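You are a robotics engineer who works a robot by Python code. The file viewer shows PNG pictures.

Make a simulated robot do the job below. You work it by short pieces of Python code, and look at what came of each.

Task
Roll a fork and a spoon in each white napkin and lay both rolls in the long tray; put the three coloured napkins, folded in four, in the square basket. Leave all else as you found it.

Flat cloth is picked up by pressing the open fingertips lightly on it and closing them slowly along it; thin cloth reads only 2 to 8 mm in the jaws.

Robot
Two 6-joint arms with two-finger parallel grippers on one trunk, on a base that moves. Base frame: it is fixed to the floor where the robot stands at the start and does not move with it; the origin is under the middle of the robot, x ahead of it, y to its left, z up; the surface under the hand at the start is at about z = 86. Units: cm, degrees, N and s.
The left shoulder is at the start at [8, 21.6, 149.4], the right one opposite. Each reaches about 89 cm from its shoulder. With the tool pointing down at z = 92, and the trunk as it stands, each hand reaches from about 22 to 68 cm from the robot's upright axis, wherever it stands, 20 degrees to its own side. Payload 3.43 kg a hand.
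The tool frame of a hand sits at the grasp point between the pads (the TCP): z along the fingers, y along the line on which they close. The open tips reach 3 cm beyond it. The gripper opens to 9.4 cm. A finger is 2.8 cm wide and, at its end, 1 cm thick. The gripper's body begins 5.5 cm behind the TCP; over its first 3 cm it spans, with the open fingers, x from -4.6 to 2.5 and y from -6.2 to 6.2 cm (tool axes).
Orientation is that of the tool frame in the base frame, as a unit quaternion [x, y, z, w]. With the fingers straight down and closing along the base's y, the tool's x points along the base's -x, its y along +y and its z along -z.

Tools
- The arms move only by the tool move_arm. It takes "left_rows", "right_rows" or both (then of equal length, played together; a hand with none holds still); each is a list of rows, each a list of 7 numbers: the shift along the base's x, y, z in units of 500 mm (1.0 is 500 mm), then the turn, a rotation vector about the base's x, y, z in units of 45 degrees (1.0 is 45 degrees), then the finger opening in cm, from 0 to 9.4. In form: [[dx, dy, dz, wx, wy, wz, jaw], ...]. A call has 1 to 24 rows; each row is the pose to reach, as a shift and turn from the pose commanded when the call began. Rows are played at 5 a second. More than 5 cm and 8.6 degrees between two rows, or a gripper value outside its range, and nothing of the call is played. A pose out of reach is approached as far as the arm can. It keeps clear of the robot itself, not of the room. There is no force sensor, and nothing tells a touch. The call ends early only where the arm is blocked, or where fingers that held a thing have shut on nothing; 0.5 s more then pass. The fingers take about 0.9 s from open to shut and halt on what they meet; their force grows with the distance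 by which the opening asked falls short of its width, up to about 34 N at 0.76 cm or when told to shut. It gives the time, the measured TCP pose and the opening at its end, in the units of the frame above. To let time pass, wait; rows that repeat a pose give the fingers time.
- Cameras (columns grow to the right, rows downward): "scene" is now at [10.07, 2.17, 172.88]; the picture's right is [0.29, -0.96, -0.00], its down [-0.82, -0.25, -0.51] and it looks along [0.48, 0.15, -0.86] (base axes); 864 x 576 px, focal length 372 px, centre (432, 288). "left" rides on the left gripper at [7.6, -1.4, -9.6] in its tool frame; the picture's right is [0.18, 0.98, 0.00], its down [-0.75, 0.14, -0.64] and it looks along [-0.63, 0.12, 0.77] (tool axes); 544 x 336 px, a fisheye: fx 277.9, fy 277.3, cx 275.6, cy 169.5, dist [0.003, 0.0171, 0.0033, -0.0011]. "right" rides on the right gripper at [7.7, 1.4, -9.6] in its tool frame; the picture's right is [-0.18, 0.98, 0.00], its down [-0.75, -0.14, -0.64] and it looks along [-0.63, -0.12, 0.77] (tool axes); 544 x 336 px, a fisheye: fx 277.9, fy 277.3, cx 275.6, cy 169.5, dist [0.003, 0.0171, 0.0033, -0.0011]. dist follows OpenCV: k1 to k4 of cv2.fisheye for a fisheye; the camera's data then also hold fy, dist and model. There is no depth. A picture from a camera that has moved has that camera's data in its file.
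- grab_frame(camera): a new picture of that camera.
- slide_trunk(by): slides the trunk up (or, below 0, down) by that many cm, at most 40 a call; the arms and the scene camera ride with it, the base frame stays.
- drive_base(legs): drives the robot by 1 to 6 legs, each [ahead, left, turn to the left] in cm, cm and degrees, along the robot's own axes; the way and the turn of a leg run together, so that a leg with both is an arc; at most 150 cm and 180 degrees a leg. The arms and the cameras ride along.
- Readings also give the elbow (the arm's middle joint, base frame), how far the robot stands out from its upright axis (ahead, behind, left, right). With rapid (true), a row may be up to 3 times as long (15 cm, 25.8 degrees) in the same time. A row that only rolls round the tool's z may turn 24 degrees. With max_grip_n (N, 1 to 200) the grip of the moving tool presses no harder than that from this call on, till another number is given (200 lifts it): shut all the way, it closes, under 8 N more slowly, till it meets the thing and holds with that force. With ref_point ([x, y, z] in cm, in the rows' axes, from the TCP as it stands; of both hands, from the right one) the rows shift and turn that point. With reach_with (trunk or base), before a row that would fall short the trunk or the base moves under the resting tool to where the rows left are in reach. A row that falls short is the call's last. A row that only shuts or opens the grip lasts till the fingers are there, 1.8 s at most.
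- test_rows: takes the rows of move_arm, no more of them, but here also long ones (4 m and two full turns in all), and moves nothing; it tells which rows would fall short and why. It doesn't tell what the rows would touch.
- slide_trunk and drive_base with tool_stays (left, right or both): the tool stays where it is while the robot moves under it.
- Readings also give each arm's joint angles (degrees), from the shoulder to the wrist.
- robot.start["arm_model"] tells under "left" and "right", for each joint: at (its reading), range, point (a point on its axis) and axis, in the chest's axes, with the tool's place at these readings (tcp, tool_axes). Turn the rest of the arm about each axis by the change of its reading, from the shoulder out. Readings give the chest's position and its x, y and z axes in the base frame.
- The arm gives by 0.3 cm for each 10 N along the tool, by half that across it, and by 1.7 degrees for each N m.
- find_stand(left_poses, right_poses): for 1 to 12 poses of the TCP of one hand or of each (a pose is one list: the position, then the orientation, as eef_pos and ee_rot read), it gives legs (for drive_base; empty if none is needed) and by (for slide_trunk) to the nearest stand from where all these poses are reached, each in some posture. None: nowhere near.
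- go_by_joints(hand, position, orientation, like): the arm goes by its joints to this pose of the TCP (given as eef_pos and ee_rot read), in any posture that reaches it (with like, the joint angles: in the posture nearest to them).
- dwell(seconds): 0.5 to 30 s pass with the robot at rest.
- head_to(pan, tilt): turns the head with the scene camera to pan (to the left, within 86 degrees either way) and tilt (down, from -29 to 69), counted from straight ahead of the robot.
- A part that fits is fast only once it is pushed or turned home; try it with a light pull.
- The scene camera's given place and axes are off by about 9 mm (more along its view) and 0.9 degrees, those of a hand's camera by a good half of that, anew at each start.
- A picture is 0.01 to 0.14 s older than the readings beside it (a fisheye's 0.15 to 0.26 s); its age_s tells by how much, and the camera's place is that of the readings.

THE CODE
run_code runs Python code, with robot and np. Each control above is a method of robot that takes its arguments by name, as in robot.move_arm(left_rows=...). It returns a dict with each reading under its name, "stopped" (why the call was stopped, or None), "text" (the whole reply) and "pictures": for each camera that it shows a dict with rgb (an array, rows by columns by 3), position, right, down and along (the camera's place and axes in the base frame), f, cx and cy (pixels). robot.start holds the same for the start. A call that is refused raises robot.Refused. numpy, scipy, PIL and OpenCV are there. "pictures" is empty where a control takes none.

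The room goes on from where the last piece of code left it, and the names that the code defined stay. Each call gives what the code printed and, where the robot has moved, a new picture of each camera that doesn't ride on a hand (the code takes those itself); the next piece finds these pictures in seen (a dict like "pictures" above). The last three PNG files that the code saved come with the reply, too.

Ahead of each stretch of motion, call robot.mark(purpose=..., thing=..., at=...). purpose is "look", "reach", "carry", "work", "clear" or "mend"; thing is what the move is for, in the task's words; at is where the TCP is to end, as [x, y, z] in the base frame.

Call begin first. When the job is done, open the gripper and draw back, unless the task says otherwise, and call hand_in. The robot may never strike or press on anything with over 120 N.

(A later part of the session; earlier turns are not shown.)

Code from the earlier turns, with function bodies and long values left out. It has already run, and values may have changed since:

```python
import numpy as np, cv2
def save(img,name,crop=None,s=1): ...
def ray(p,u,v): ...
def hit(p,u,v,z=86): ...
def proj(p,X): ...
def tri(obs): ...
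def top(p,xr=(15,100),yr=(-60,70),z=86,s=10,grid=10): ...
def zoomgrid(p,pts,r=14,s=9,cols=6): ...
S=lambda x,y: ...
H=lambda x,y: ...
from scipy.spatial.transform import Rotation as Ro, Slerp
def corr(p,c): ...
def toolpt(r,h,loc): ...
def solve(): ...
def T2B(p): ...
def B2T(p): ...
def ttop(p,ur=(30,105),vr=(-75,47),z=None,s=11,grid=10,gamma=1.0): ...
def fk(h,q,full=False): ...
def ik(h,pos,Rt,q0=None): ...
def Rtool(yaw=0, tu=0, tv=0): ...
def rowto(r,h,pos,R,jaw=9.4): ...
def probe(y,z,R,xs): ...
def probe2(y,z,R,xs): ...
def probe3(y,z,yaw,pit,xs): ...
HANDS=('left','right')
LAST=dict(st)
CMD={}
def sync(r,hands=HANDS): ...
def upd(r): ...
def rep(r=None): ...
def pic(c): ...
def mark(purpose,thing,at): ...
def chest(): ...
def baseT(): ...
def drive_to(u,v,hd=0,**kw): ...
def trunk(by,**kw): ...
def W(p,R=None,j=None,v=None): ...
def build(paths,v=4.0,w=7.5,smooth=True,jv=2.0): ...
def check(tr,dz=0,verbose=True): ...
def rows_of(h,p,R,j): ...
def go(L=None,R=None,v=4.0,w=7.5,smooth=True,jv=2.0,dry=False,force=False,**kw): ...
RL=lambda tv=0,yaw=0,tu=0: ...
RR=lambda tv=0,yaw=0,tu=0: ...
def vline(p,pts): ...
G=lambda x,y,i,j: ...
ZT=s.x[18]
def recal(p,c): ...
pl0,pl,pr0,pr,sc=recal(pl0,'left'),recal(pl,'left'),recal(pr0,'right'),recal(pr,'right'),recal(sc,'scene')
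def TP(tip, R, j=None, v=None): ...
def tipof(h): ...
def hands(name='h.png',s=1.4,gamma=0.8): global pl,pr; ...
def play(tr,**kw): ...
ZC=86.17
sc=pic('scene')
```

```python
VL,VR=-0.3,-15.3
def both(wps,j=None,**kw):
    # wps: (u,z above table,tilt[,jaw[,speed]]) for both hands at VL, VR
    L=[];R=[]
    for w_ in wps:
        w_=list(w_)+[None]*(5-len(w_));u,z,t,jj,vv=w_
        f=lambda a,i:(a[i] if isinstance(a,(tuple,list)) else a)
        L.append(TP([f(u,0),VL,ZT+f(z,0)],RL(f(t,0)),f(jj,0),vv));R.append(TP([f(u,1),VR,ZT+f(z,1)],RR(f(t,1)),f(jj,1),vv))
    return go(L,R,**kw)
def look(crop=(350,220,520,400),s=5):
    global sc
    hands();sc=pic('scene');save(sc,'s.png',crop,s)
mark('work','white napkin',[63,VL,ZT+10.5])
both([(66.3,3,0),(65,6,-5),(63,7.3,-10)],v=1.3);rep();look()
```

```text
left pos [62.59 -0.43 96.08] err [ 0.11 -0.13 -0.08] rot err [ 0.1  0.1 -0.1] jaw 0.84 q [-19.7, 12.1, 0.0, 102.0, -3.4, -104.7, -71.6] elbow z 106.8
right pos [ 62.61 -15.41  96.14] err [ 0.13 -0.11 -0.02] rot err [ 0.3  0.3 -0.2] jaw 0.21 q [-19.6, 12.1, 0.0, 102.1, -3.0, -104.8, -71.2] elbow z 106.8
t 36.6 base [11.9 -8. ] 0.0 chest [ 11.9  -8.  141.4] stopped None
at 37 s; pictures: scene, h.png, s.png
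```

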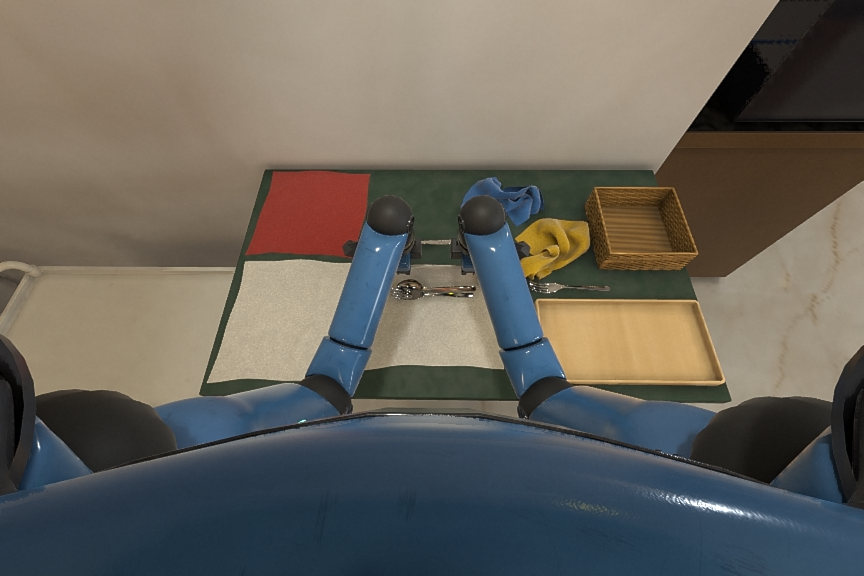

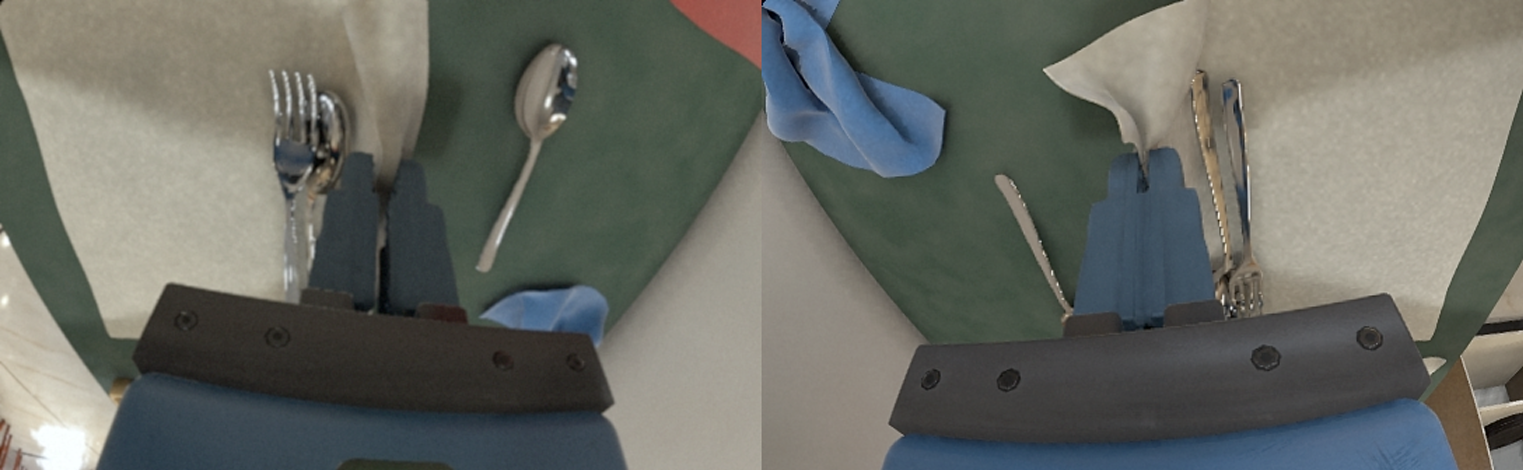

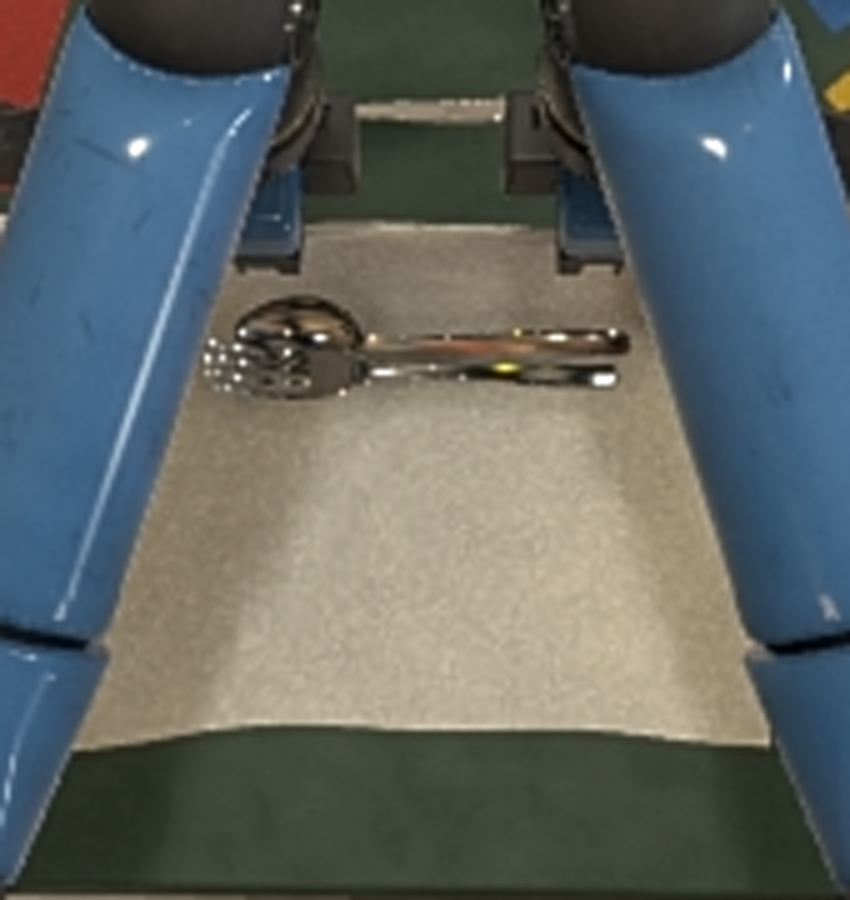

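```python
mark('work','white napkin',[55,VL,ZT+4])
both([(60,6.2,-22),(57.8,3.8,-36),(57.0,1.75,-45)],v=1.5,w=8);rep();look()
```

```text
left pos [54.91 -0.49 89.74] err [ 0.03 -0.19 -0.03] rot err [ 0.2 -0.3 -0. ] jaw 0.84 q [-34.4, -16.8, 0.0, 110.9, -28.4, -57.8, -48.3] elbow z 105.7
right pos [ 54.94 -15.38  89.77] err [ 0.06 -0.08 -0.  ] rot err [-0.   0.1  0.2] jaw 0.21 q [-34.2, -16.7, 0.0, 111.0, -27.8, -58.0, -48.8] elbow z 105.6
t 39.4 base [11.9 -8. ] 0.0 chest [ 11.8  -8.  141.4] stopped None
at 40 s; pictures: scene, h.png, s.png
```

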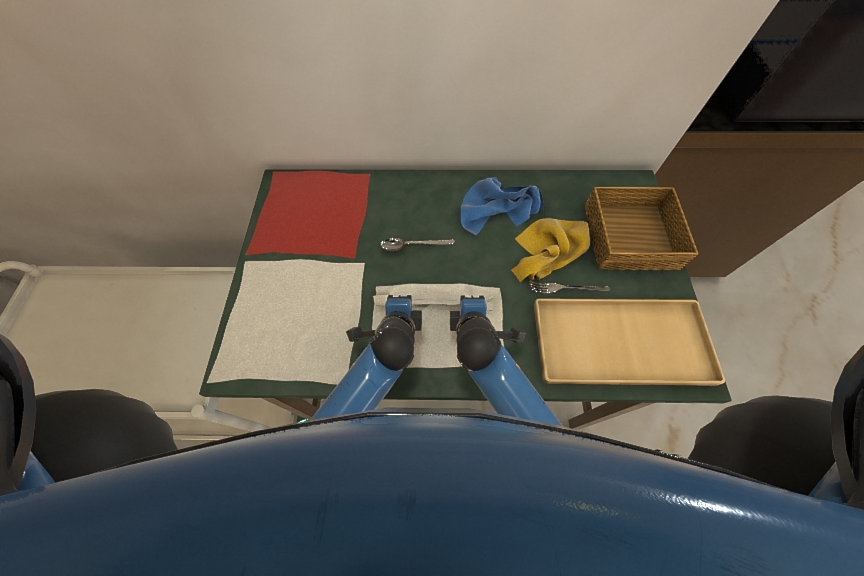

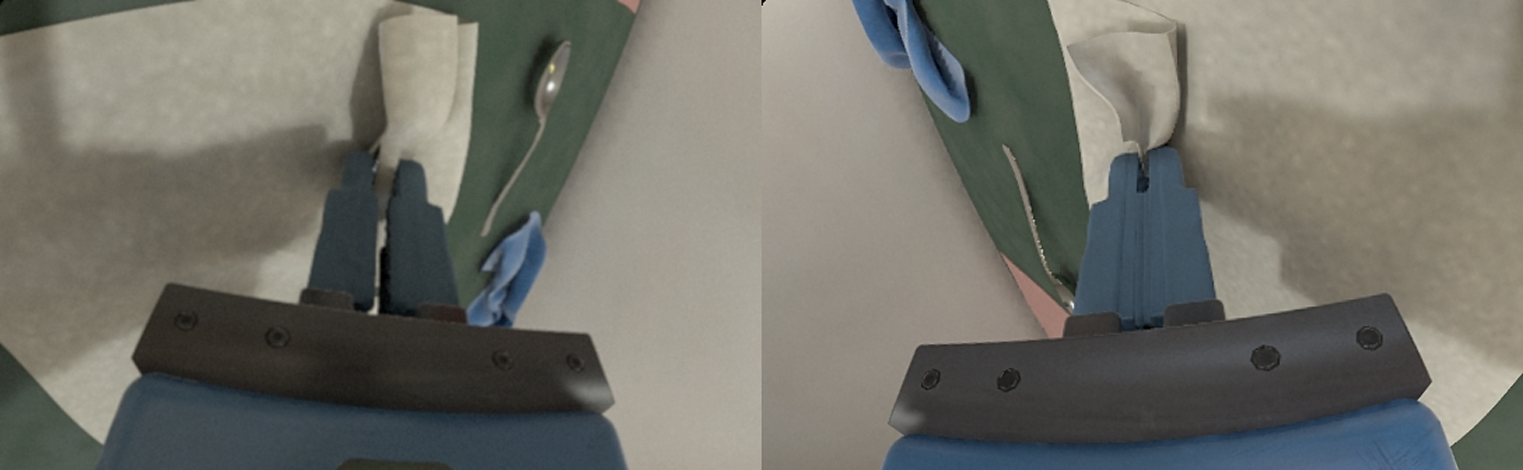

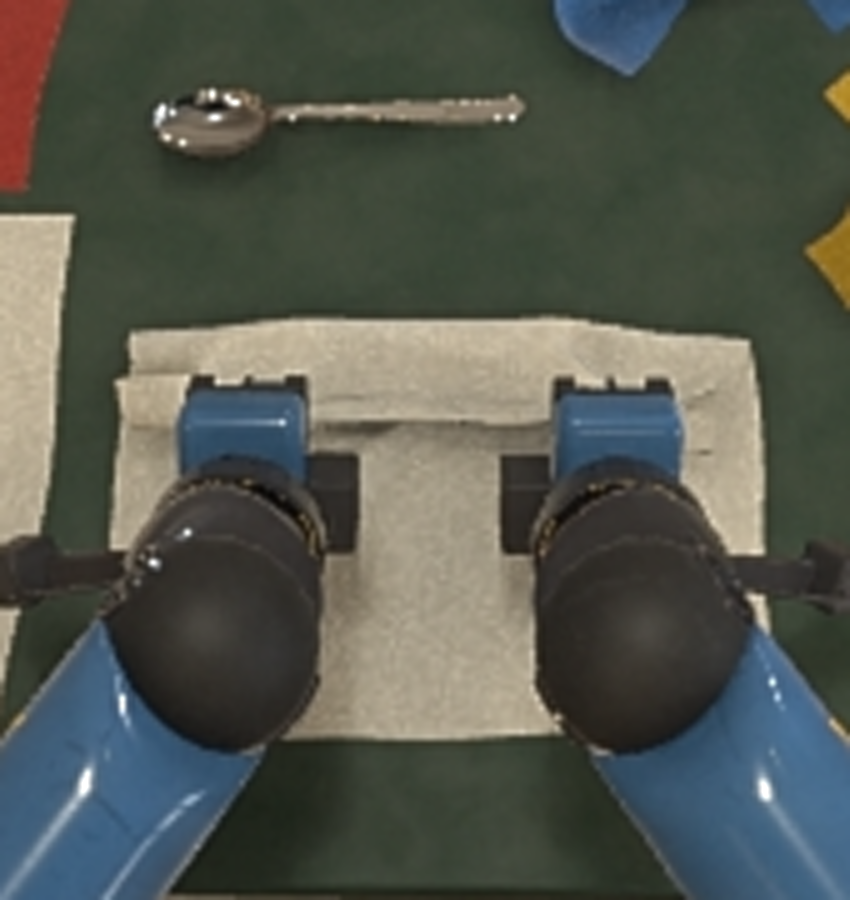

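```python
mark('clear','white napkin',[55,VL,ZT+8])
both([(57.0,1.8,-45,2.0)],jv=10)
both([(55.0,3.0,-45,2.2,1.2),(54.5,5.5,-35,3.5,2.5),(56.5,7,-15,6.5,3)]);rep();look()
save(np.hstack([ttop(p,(40,70),(-25,10),s=14,grid=5,z=ZT+0.8) for p in (pl,sc,pr)]),'t.png')
```

```text
left pos [55.74 -0.43 95.8 ] err [ 0.01 -0.13 -0.  ] rot err [-0.2 -0.1 -0.2] jaw 6.51 q [-24.4, -0.3, 0.0, 116.0, -6.0, -101.9, -67.8] elbow z 105.2
right pos [ 55.75 -15.4   95.86] err [ 0.03 -0.1   0.06] rot err [0.4 0.1 0.1] jaw 6.54 q [-24.5, -0.2, 0.0, 116.0, -6.1, -102.0, -67.3] elbow z 105.2
t 42.9 base [11.9 -8. ] 0.0 chest [ 11.7  -8.  141.4] stopped None
at 43 s; pictures: scene, h.png, s.png, t.png
```

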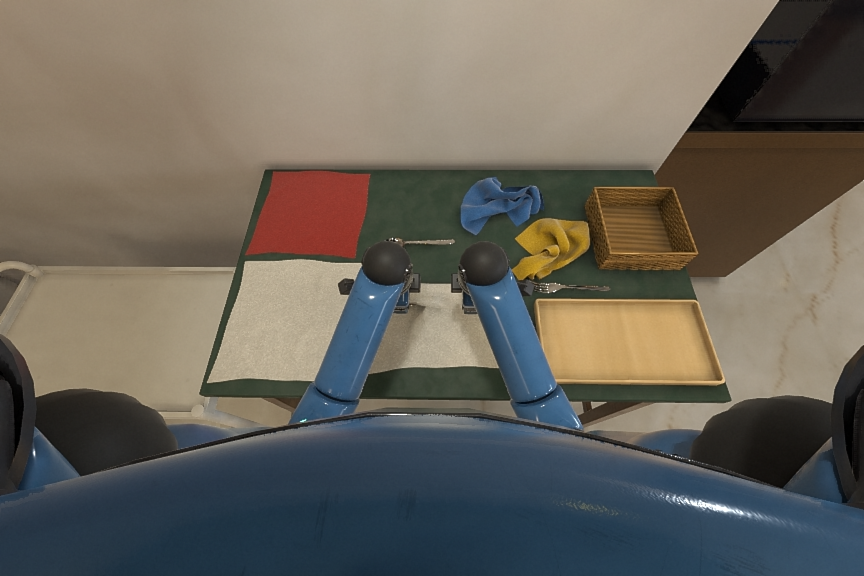

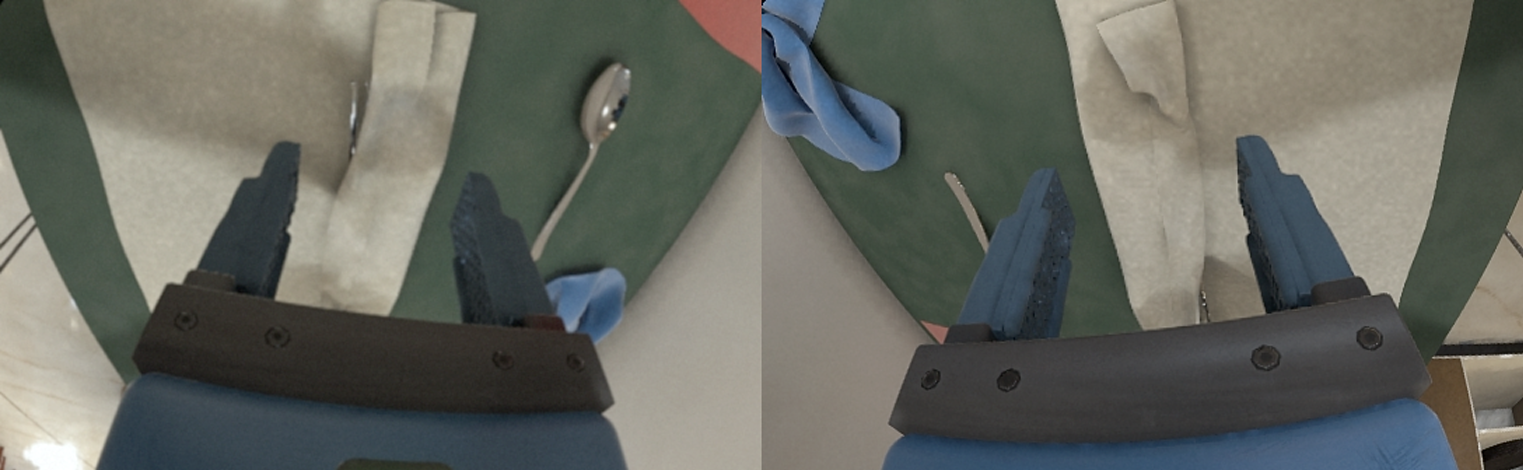

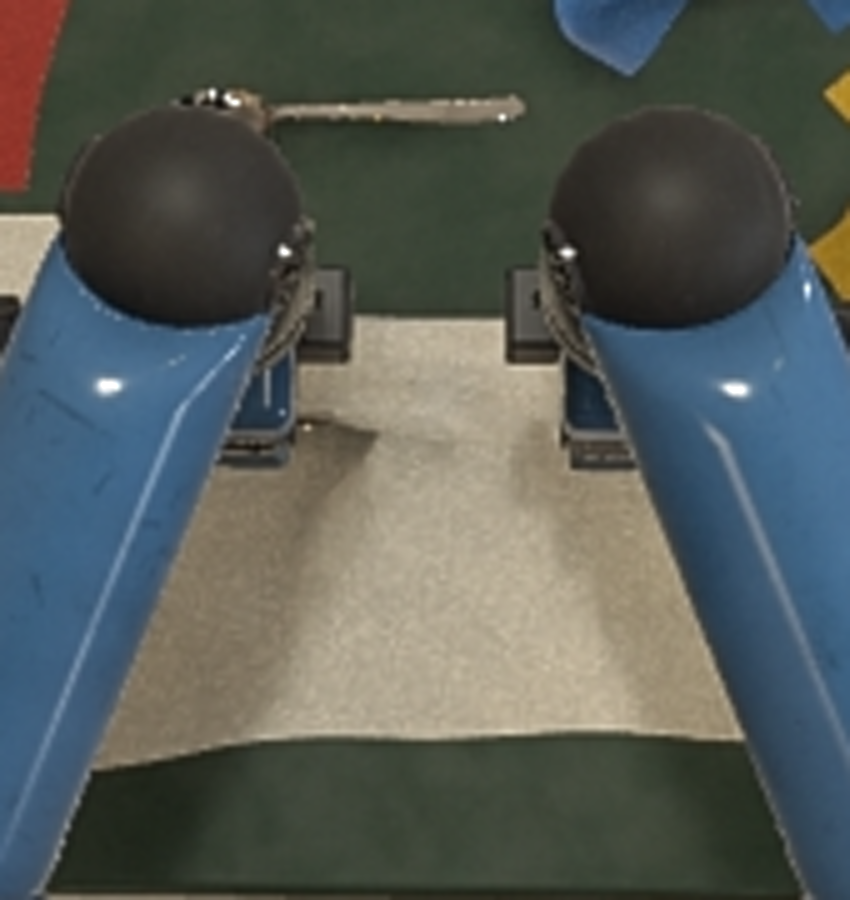

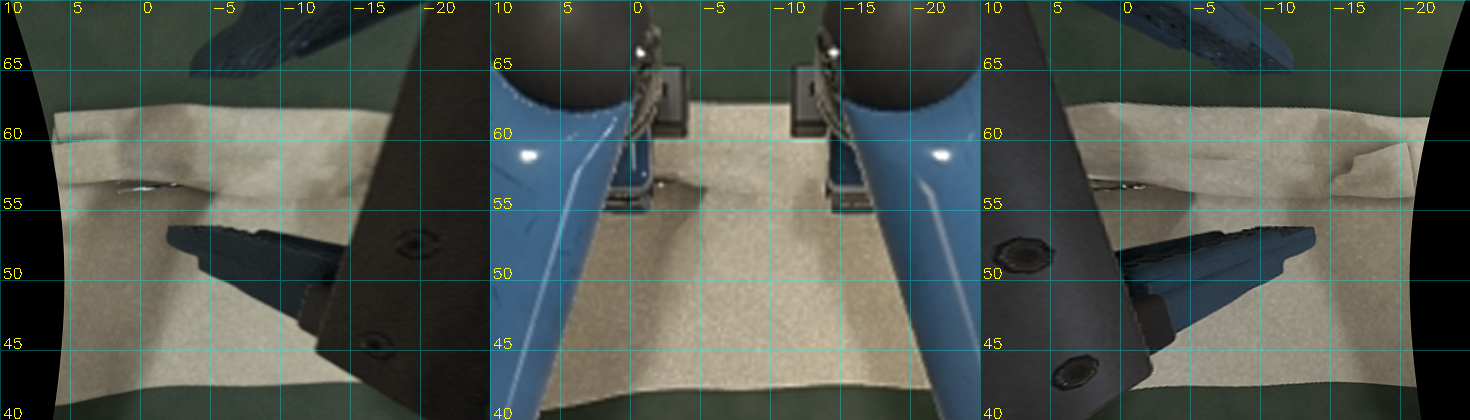

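```python
VL,VR=5.3,-19.5
mark('reach','white napkin',[43,VL,ZT+7])
both([(44,5.5,-8,3.4),(43.2,4.0,-3,3.2)],v=3.5);rep();look()
save(np.hstack([ttop(pl,(35,66),(-8,13),s=24,grid=2,z=ZT+0.2),ttop(sc,(35,66),(-18,2),s=24,grid=2,z=ZT+0.2),ttop(pr,(35,66),(-27,-7),s=24,grid=2,z=ZT+0.2)]),'t.png')
```

```text
left pos [43.14  5.14 92.9 ] err [ 0.1  -0.16  0.  ] rot err [-0.2  0.2 -0.3] jaw 4.71 q [-20.6, -17.2, 0.0, 127.8, -0.8, -108.0, -70.0] elbow z 105.7
right pos [ 43.12 -19.65  92.94] err [ 0.08 -0.15  0.04] rot err [-0.   0.4 -0.1] jaw 4.74 q [-23.9, -16.3, 0.0, 127.2, -1.1, -108.5, -66.4] elbow z 105.6
t 44.5 base [11.9 -8. ] 0.0 chest [ 11.9  -8.  141.4] stopped None
at 45 s; pictures: scene, h.png, s.png, t.png
```

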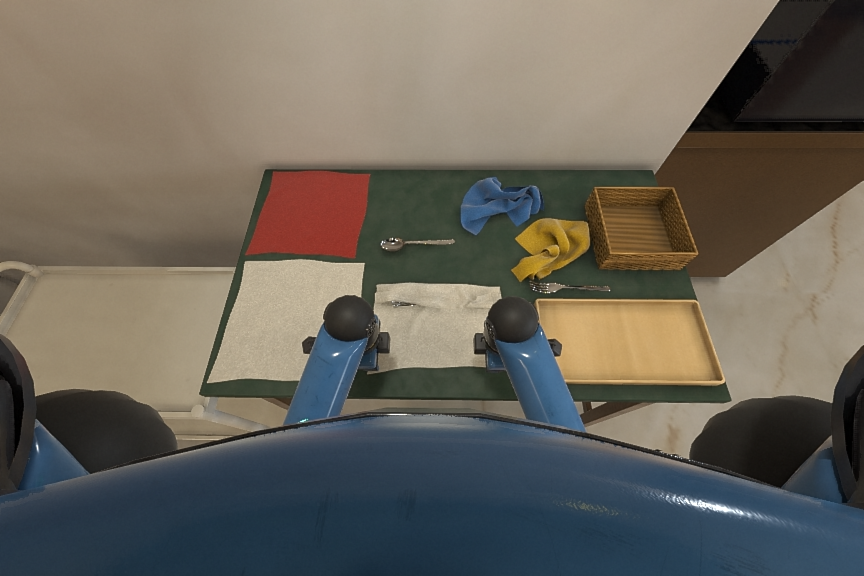

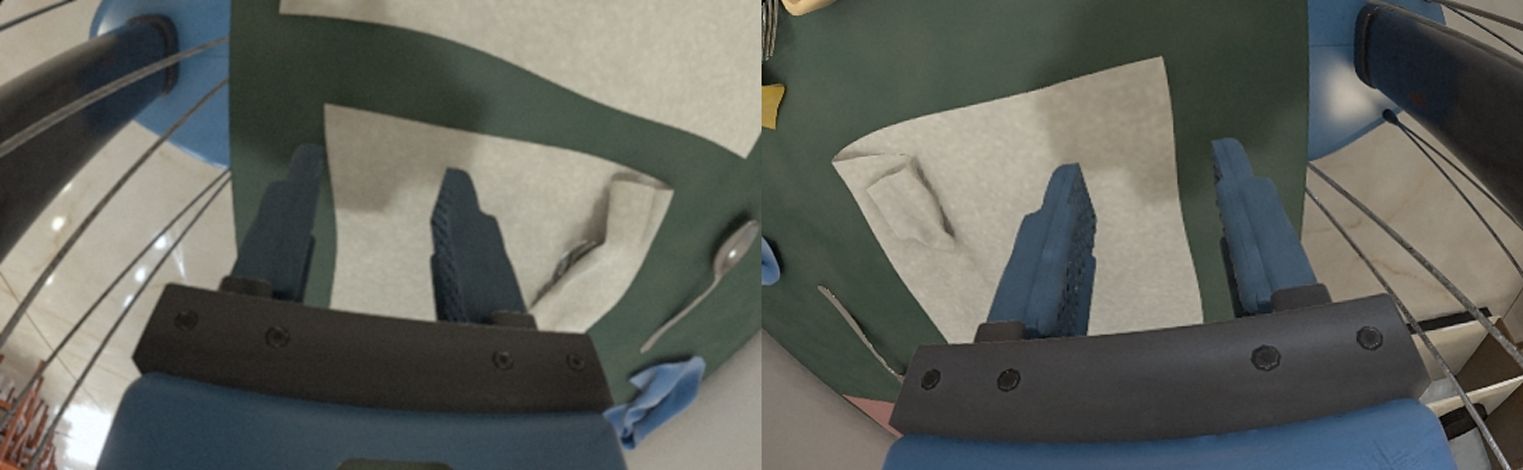

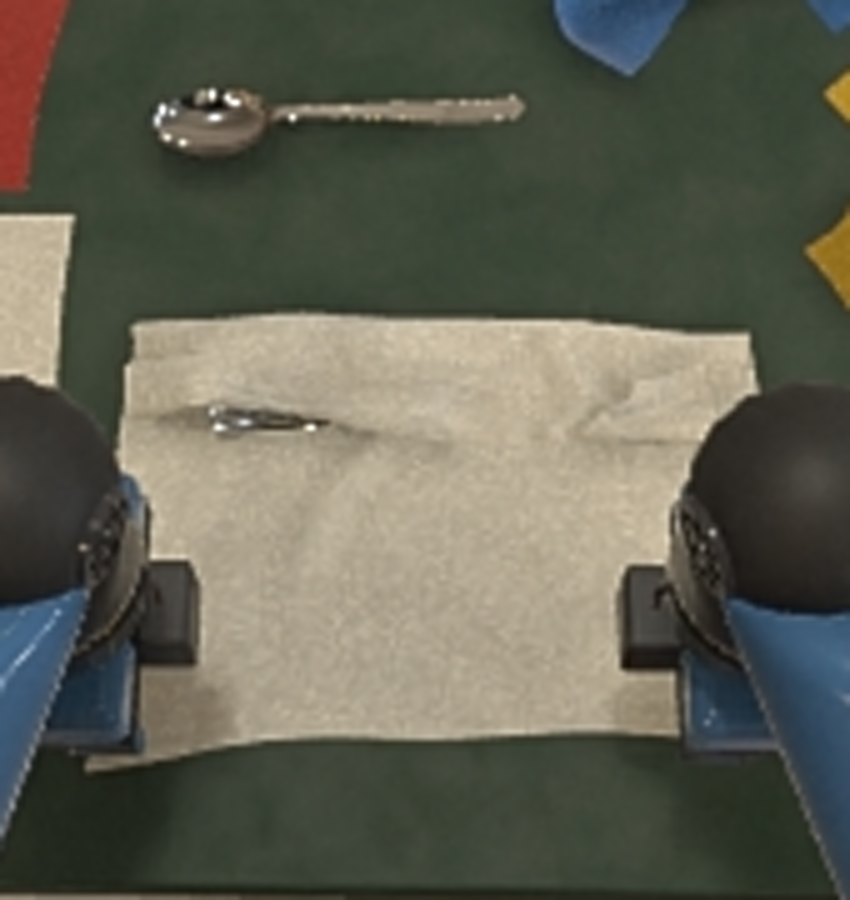

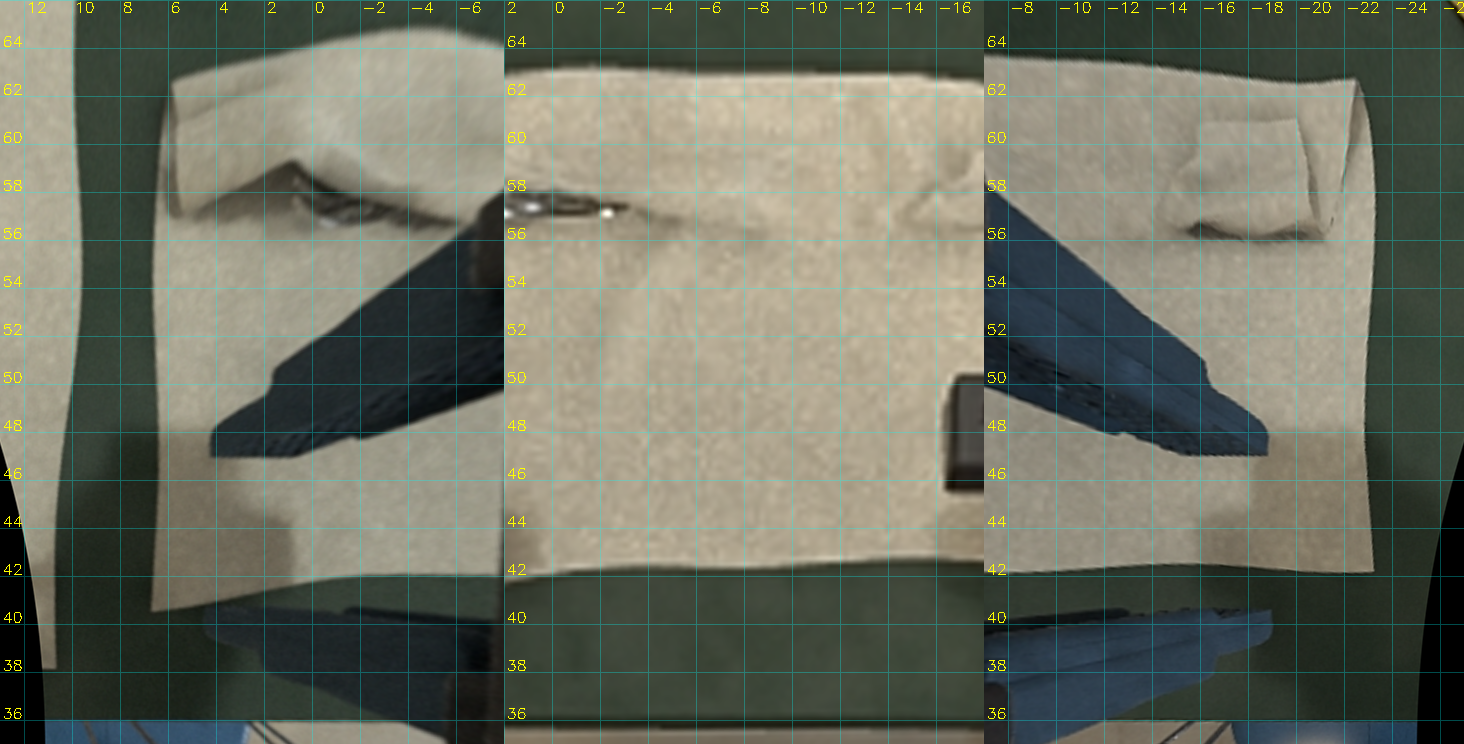

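```python
def persp(p,dirT,upT,f=350,size=(760,760),gamma=0.75):
    d=T2B(dirT);d/=np.linalg.norm(d);r=np.cross(d,T2B(upT));r/=np.linalg.norm(r);dn=np.cross(d,r)
    X,Y=np.meshgrid(np.arange(size[0])-size[0]/2,np.arange(size[1])-size[1]/2)
    uv=proj(p,p['position']+d*f+X[...,None]*r+Y[...,None]*dn).astype(np.float32)
    return (255*(cv2.remap(np.asarray(p['rgb']).astype(np.uint8),uv[...,0],uv[...,1],cv2.INTER_CUBIC)/255.)**gamma).astype(np.uint8)
pl,pr=pic('left'),pic('right')
save(np.hstack([255*(np.asarray(pl['rgb'])[:,:190]/255.)**.75,255*(np.asarray(pr['rgb'])[:,360:]/255.)**.75]),'h.png',s=3.2)
for p,px in ((pl,(0,114)),(pl,(163,28)),(pl,(0,238)),(pl,(163,58)),(pl,(163,120)),(pl,(25,335)),(pr,(449,82)),(pr,(543,180)),(pr,(390,116)),(pr,(543,262)),(pr,(391,135)),(pr,(515,335))):
    print(B2T(p['position']).round(1),B2T(ray(p,*px)).round(2),[B2T(hit(p,*px,z))[:2].round(0) for z in (80,50,0)])
```

```text
[ 41.4  13.3 103. ] [-0.74 -0.37 -0.56] [array([11., -2.]), array([-29., -22.]), array([-95., -55.])]
[ 41.4  13.3 103. ] [-0.3  -0.22 -0.93] [array([34.,  8.]), array([24.,  1.]), array([  8., -11.])]
[ 41.4  13.3 103. ] [-0.7  -0.65 -0.31] [array([ -9., -34.]), array([-76., -95.]), array([-187., -198.])]
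[ 41.4  13.3 103. ] [-0.29 -0.32 -0.9 ] [array([34.,  5.]), array([24., -5.]), array([  8., -23.])]
[ 41.4  13.3 103. ] [-0.27 -0.51 -0.82] [array([34., -1.]), array([ 24., -20.]), array([  8., -51.])]
[ 41.4  13.3 103. ] [-0.58 -0.81 -0.1 ] [array([ -96., -178.]), array([-276., -428.]), array([-576., -844.])]
[ 41.4 -27.1 102.3] [-0.48  0.37 -0.79] [array([ 28., -17.]), array([10., -3.]), array([-21.,  21.])]
[ 41.4 -27.1 102.3] [-0.71  0.54 -0.45] [array([ 7., -1.]), array([-40.,  35.]), array([-118.,   95.])]
[ 41.4 -27.1 102.3] [-0.28  0.5  -0.82] [array([ 34., -13.]), array([24.,  5.]), array([ 7., 36.])]
[ 41.4 -27.1 102.3] [-0.67  0.69 -0.26] [array([-15.,  31.]), array([-91., 110.]), array([-217.,  242.])]
[ 41.4 -27.1 102.3] [-0.28  0.56 -0.78] [array([ 34., -11.]), array([23., 10.]), array([ 5., 46.])]
[ 41.4 -27.1 102.3] [-0.56  0.82 -0.11] [array([-75., 145.]), array([-233.,  377.]), array([-495.,  763.])]
at 45 s; pictures: h.png
```

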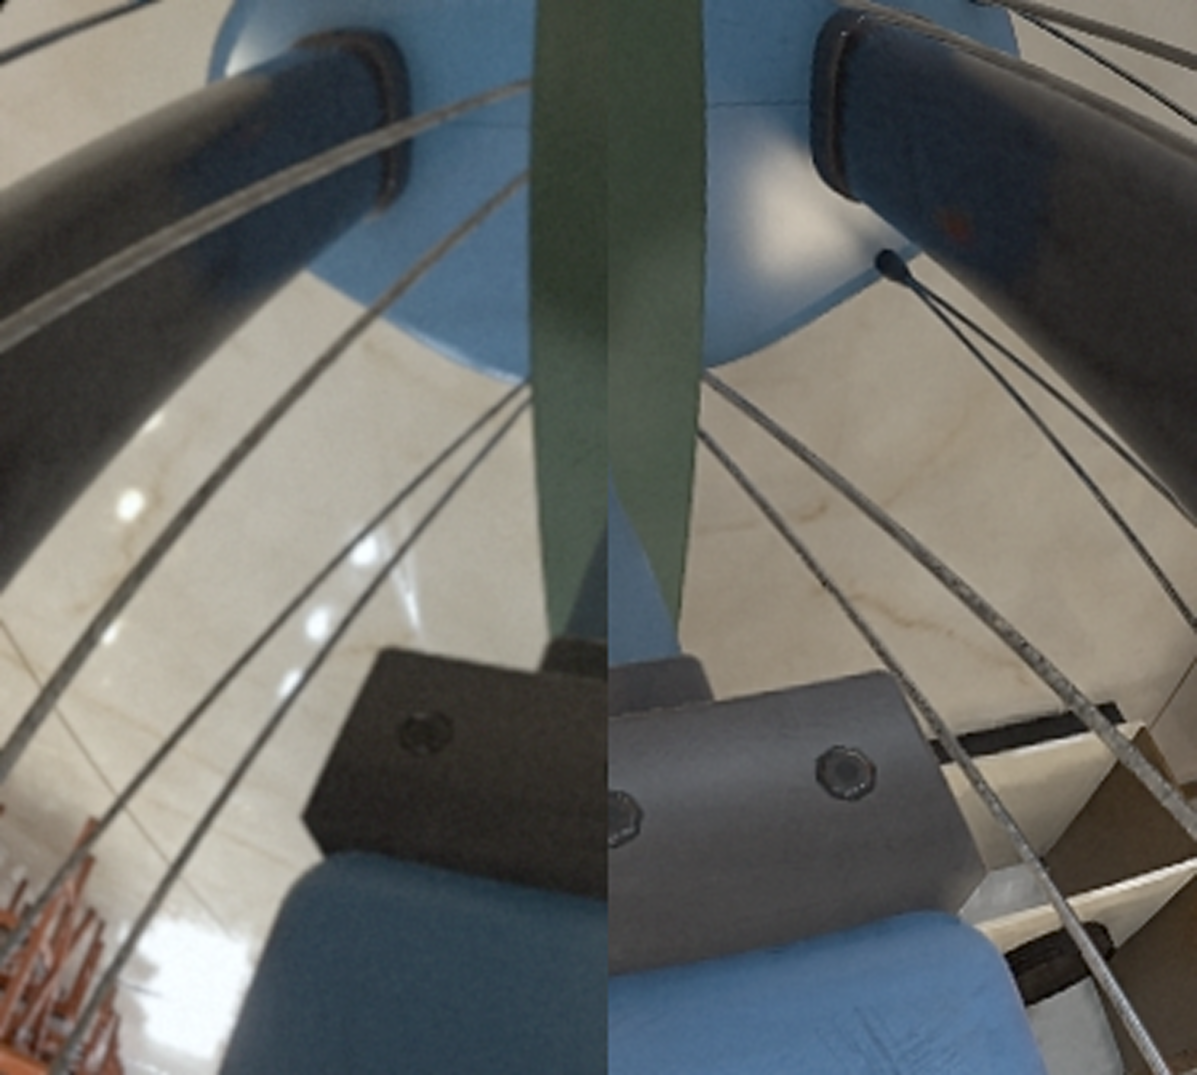

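```python
for h in HANDS: CMD[h][0]=CMD[h][0]+np.array([0.08,-0.14,0])
def pinch(sp,gap=3.2,press=0.13,tilt=3,out=0.1,grip=12,zc=None,keep=1.0,steps=5):
    # sp: {hand:(edge point uv, inward unit dir uv, yaw of the tool)}; the outer finger is set just off the edge
    A={};B={}
    for h,(e,n,yaw) in sp.items():
        e=np.array(e,float);n=np.array(n,float);n/=np.linalg.norm(n);z=(ZC if zc is None else zc)
        R=Ro.from_rotvec(np.radians(tilt)*np.array([n[1],-n[0],0]))*Rtool(yaw)
        c=e+n*(gap/2-out);dz=np.sin(np.radians(tilt))*gap/2
        A[h]=[TP([*c,z+1.3],R,gap,2.5),TP([*c,z-press-dz],R,gap,0.7)]
        B[h]=[TP([*(c+n*keep*(gap-0.3)/2),z-press],R,0)]
    go(A.get('left'),A.get('right'),max_grip_n=grip)
    for k in range(3):
        if max(abs(LAST[h+'_opening']-gap) for h in sp)<0.3: break
        print('jaw late',[LAST[h+'_opening'] for h in sp]);upd(robot.dwell(seconds=0.5))
    rep();hands('h0.png')
    go(B.get('left'),B.get('right'),jv=gap/steps+1e-3,smooth=False);rep()
VL,VR=4.3,-20.7
mark('reach','white napkin',[42.5,VL,ZC+3])
pinch({'left':((41.05,VL),(1,0.15),-90+8.5),'right':((42.25,VR),(1,0),90)})
look()
```

```text
left pos [42.34  4.51 89.16] err [-0.04  0.01  0.21] rot err [ 0.2  0.3 -0.2] jaw 3.18 q [-23.3, -18.8, 0.0, 122.1, -1.7, -101.1, -58.9] elbow z 106.0
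right pos [ 43.54 -20.68  89.17] err [-0.05  0.02  0.22] rot err [ 0.   0.1 -0. ] jaw 3.24 q [-21.2, -17.4, 0.0, 121.1, -1.1, -101.0, -68.9] elbow z 105.8
t 46.2 base [11.9 -8. ] 0.0 chest [ 11.7  -8.  141.4] stopped None
left pos [43.76  4.71 89.14] err [-0.05 -0.01  0.1 ] rot err [ 0.3  0.1 -0.2] jaw 1.71 q [-21.7, -16.8, 0.0, 120.6, -1.7, -101.4, -60.4] elbow z 105.7
right pos [ 44.92 -20.64  89.13] err [-0.12  0.06  0.09] rot err [ 0.   0.3 -0. ] jaw 1.74 q [-20.1, -15.2, 0.0, 119.3, -1.0, -101.6, -70.0] elbow z 105.5
t 47.7 base [11.9 -8. ] 0.0 chest [ 11.7  -8.  141.4] stopped None
at 48 s; pictures: scene, h0.png, h.png, s.png
```

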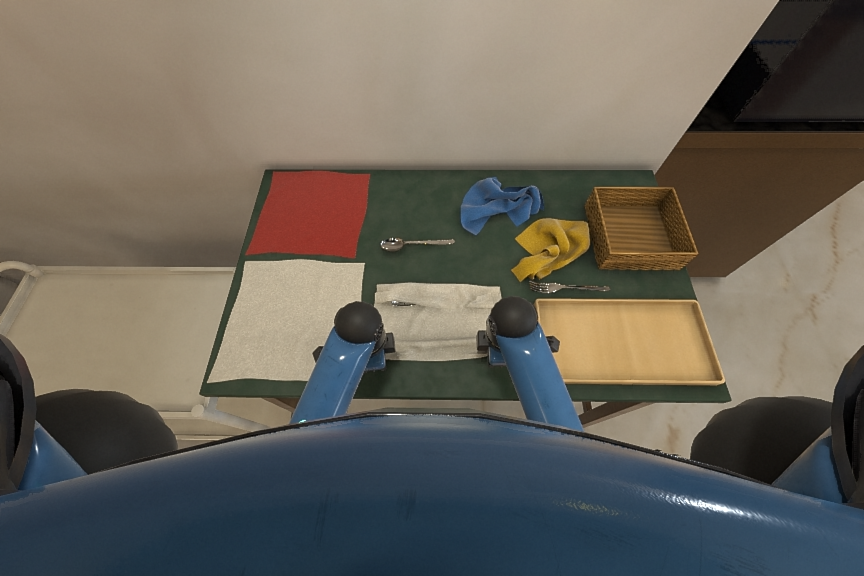

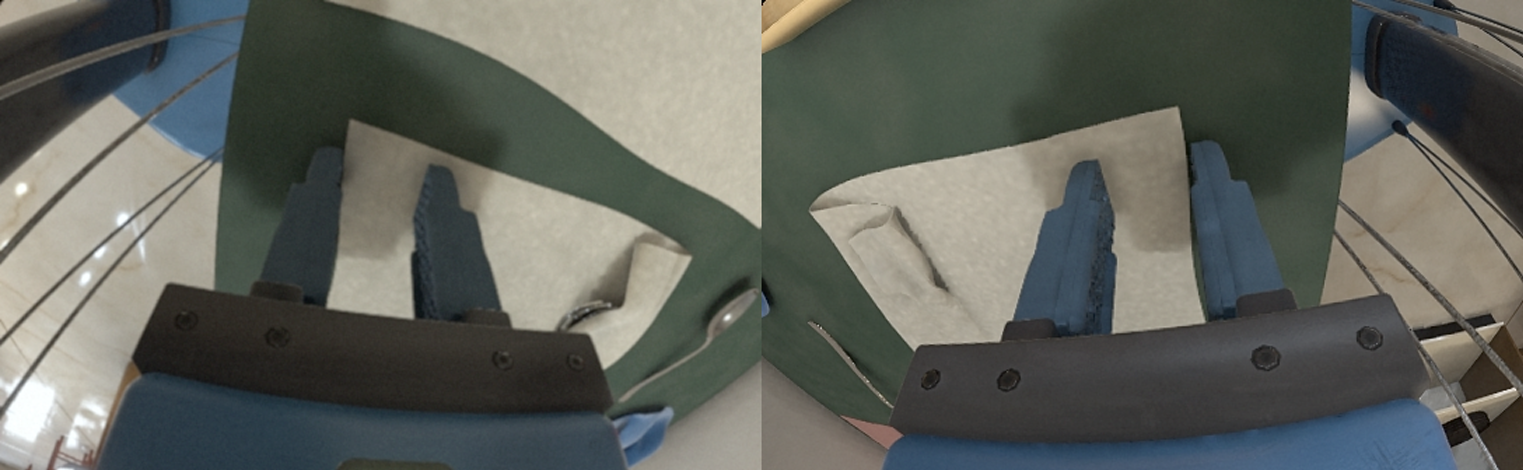

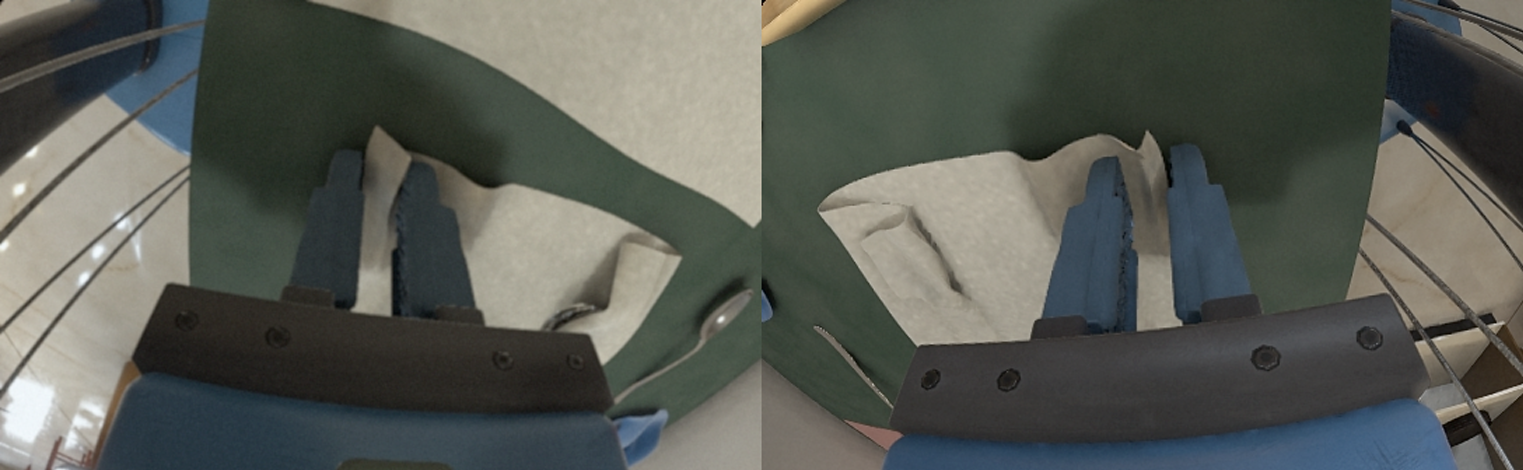

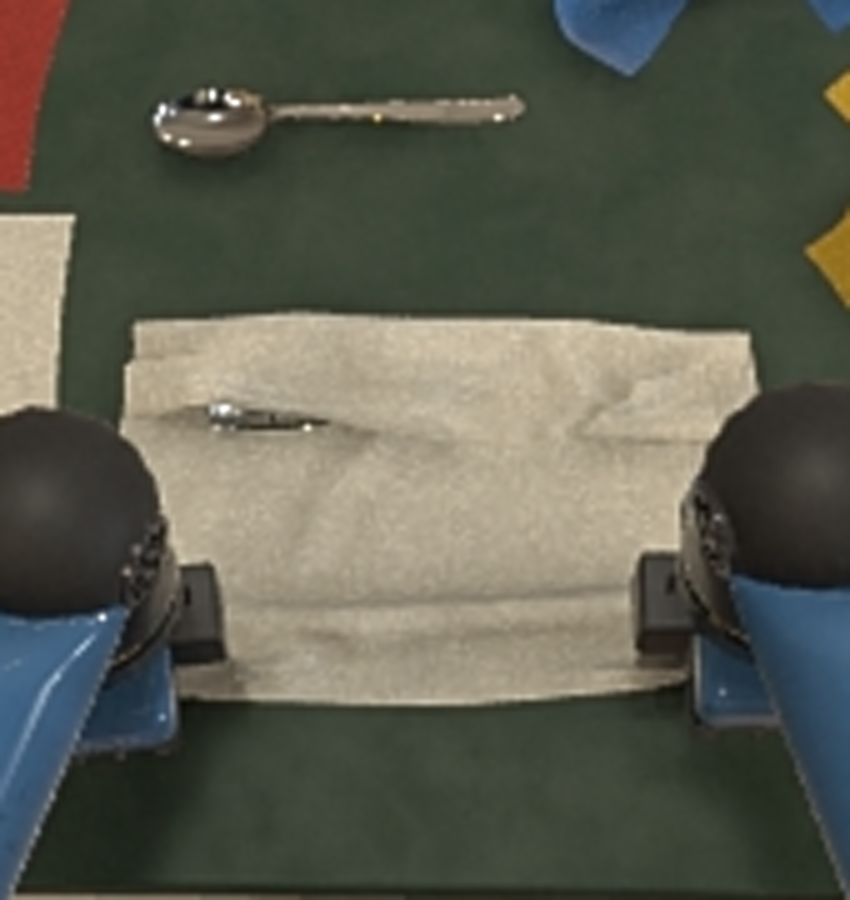

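```python
r=robot.grab_frame(camera='left');print(r['text'],r.keys())
hands()
```

```text
taken dict_keys(['stopped', 'text', 'taken', 'pictures'])
at 48 s; pictures: h.png
```

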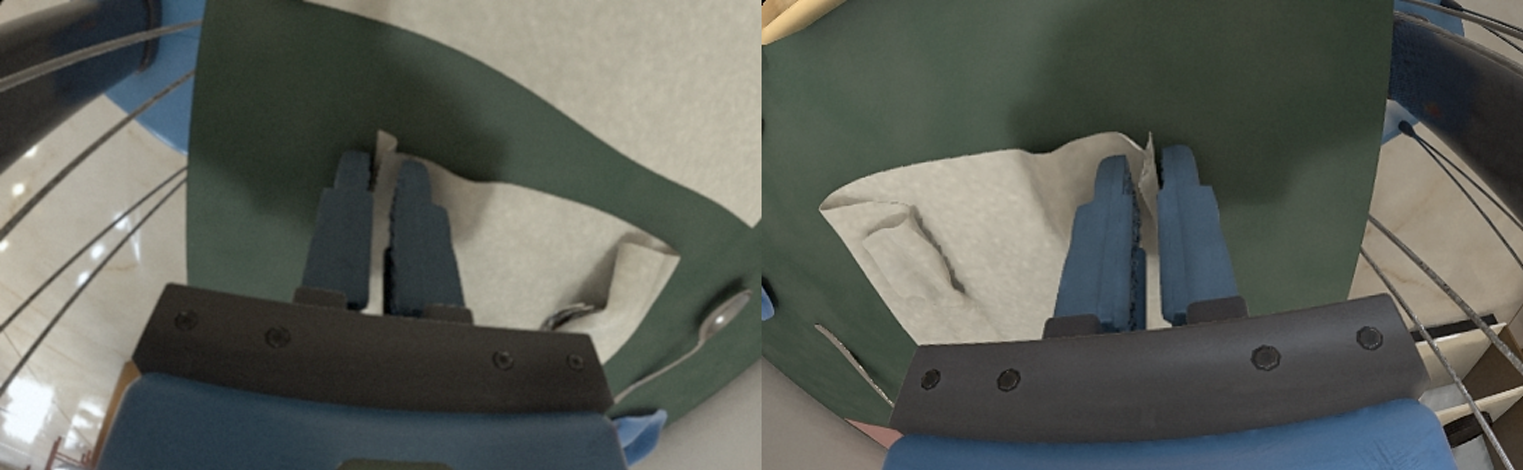

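```python
upd(robot.dwell(seconds=0.7));rep();hands()
```

```text
left pos [43.83  4.65 89.14] err [ 0.02 -0.07  0.1 ] rot err [ 0.3 -0.1 -0.1] jaw 0.21 q [-21.7, -16.8, 0.0, 120.5, -1.7, -101.2, -60.3] elbow z 105.7
right pos [ 45.02 -20.62  89.14] err [-0.02  0.08  0.1 ] rot err [-0.1 -0.3 -0. ] jaw 0.21 q [-20.3, -15.2, 0.0, 119.3, -1.2, -101.1, -69.8] elbow z 105.5
t 48.9 base [11.9 -8. ] 0.0 chest [ 11.7  -8.  141.4] stopped None
at 49 s; pictures: scene, h.png
```

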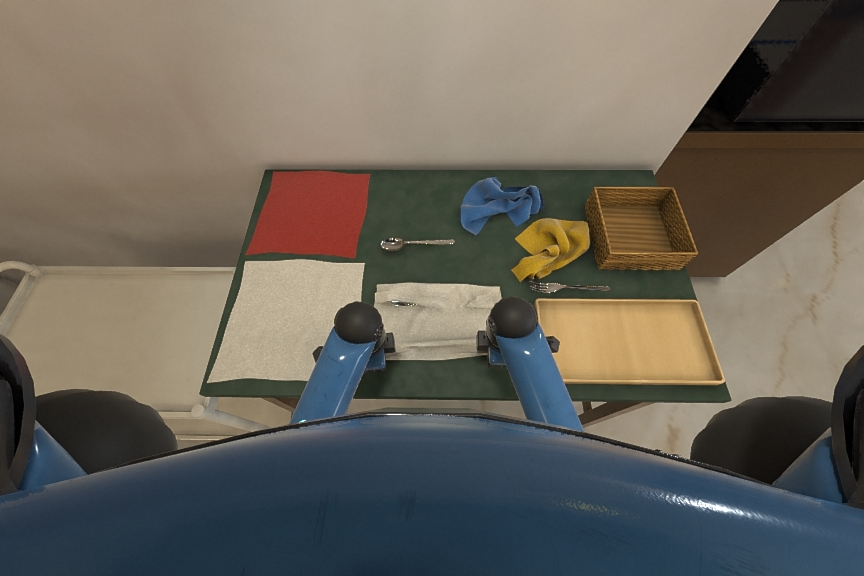

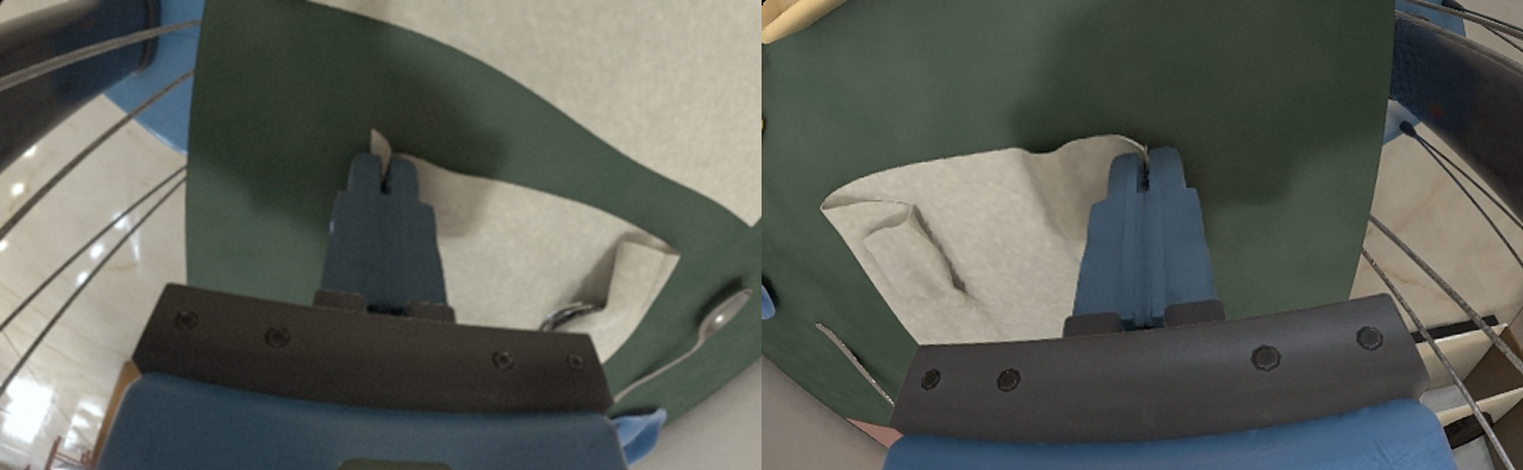

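```python
VL,VR=4.7,-20.8
wps=[((44.8,45.5),4,-3),((48.5,48.8),8.6,-3),((56.3,56.3),11.3,0),((62.3,62.3),8.5,10),((65.0,65.3),4.5,20),((65.6,66.0),1.2,25)]
tr=both(wps,v=2.0,w=8,dry=True)
```

```text
left rows 18 ik err 3.15 at 10 qmin [ -21.  -16.    0.   46.   -1. -115.  -80.] qmax [  -9.   38.    0.  127.    4. -104.  -65.] elbow z 105.0
right rows 18 ik err 3.18 at 10 qmin [ -20.  -15.    0.   44.   -1. -115.  -81.] qmax [  -9.   39.    0.  127.    4. -105.  -70.] elbow z 105.0
left hand would fall short: row 5, 6, 7, 8, 9, 10, 11, 12, 13, 14, 15, 16, 17, 18 (row 5: joint 5 at its end (1 is at the shoulder); short by 1.4 cm and 0.0 degrees; another posture of the arm reaches the last pose; with reach_with the robot looks for a place from which the rows are in reach)
right hand would fall short: row 5, 6, 7, 8, 9, 10, 11, 12, 13, 14, 15, 16, 17, 18 (row 5: joint 5 at its end (1 is at the shoulder); short by 1.4 cm and 0.0 degrees; another posture of the arm reaches the last pose; with reach_with the robot looks for a place from which the rows are in reach)
at 49 s; pictures: scene
```

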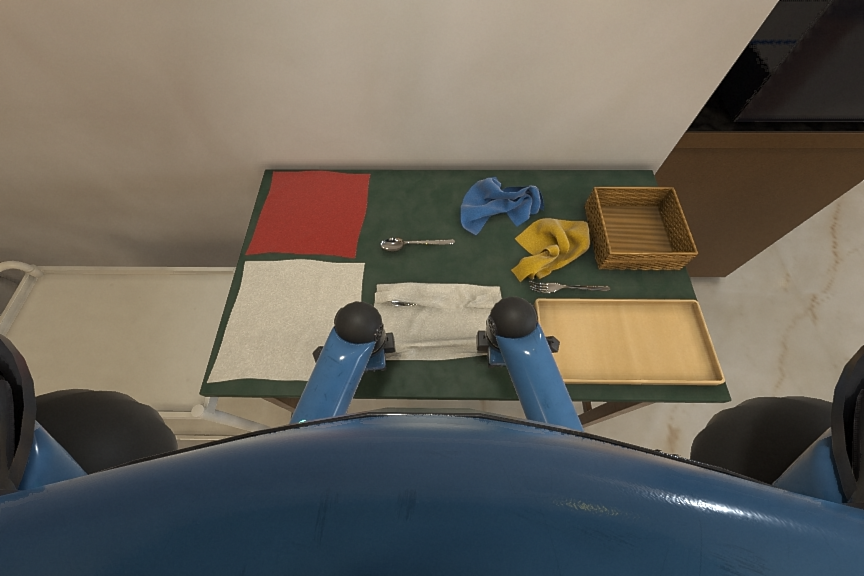

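```python
wps=[((44.8,45.5),4,-5),((48.5,48.8),8.6,-10),((56.3,56.3),11.2,-11),((62.3,62.3),8.5,-2),((64.8,65.0),4.5,10),((65.4,65.8),1.3,22)]
mark('work','white napkin',[66.5,VL,ZT+4])
both(wps,v=2.0,w=8);rep();look()
```

```text
left pos [66.62  4.66 89.92] err [ 0.09 -0.04 -0.06] rot err [ 0.2 -0.1 -0.3] jaw 0.21 q [-9.5, 34.6, 0.0, 53.7, 3.4, -109.8, -80.3] elbow z 113.7
right pos [ 66.93 -20.8   89.89] err [ 0.01 -0.   -0.09] rot err [-0.  -0.1 -0. ] jaw 0.24 q [-9.0, 35.1, 0.0, 52.5, 3.6, -109.3, -80.4] elbow z 113.9
t 53.8 base [11.9 -8. ] 0.0 chest [ 11.8  -8.  141.4] stopped None
at 54 s; pictures: scene, h.png, s.png
```

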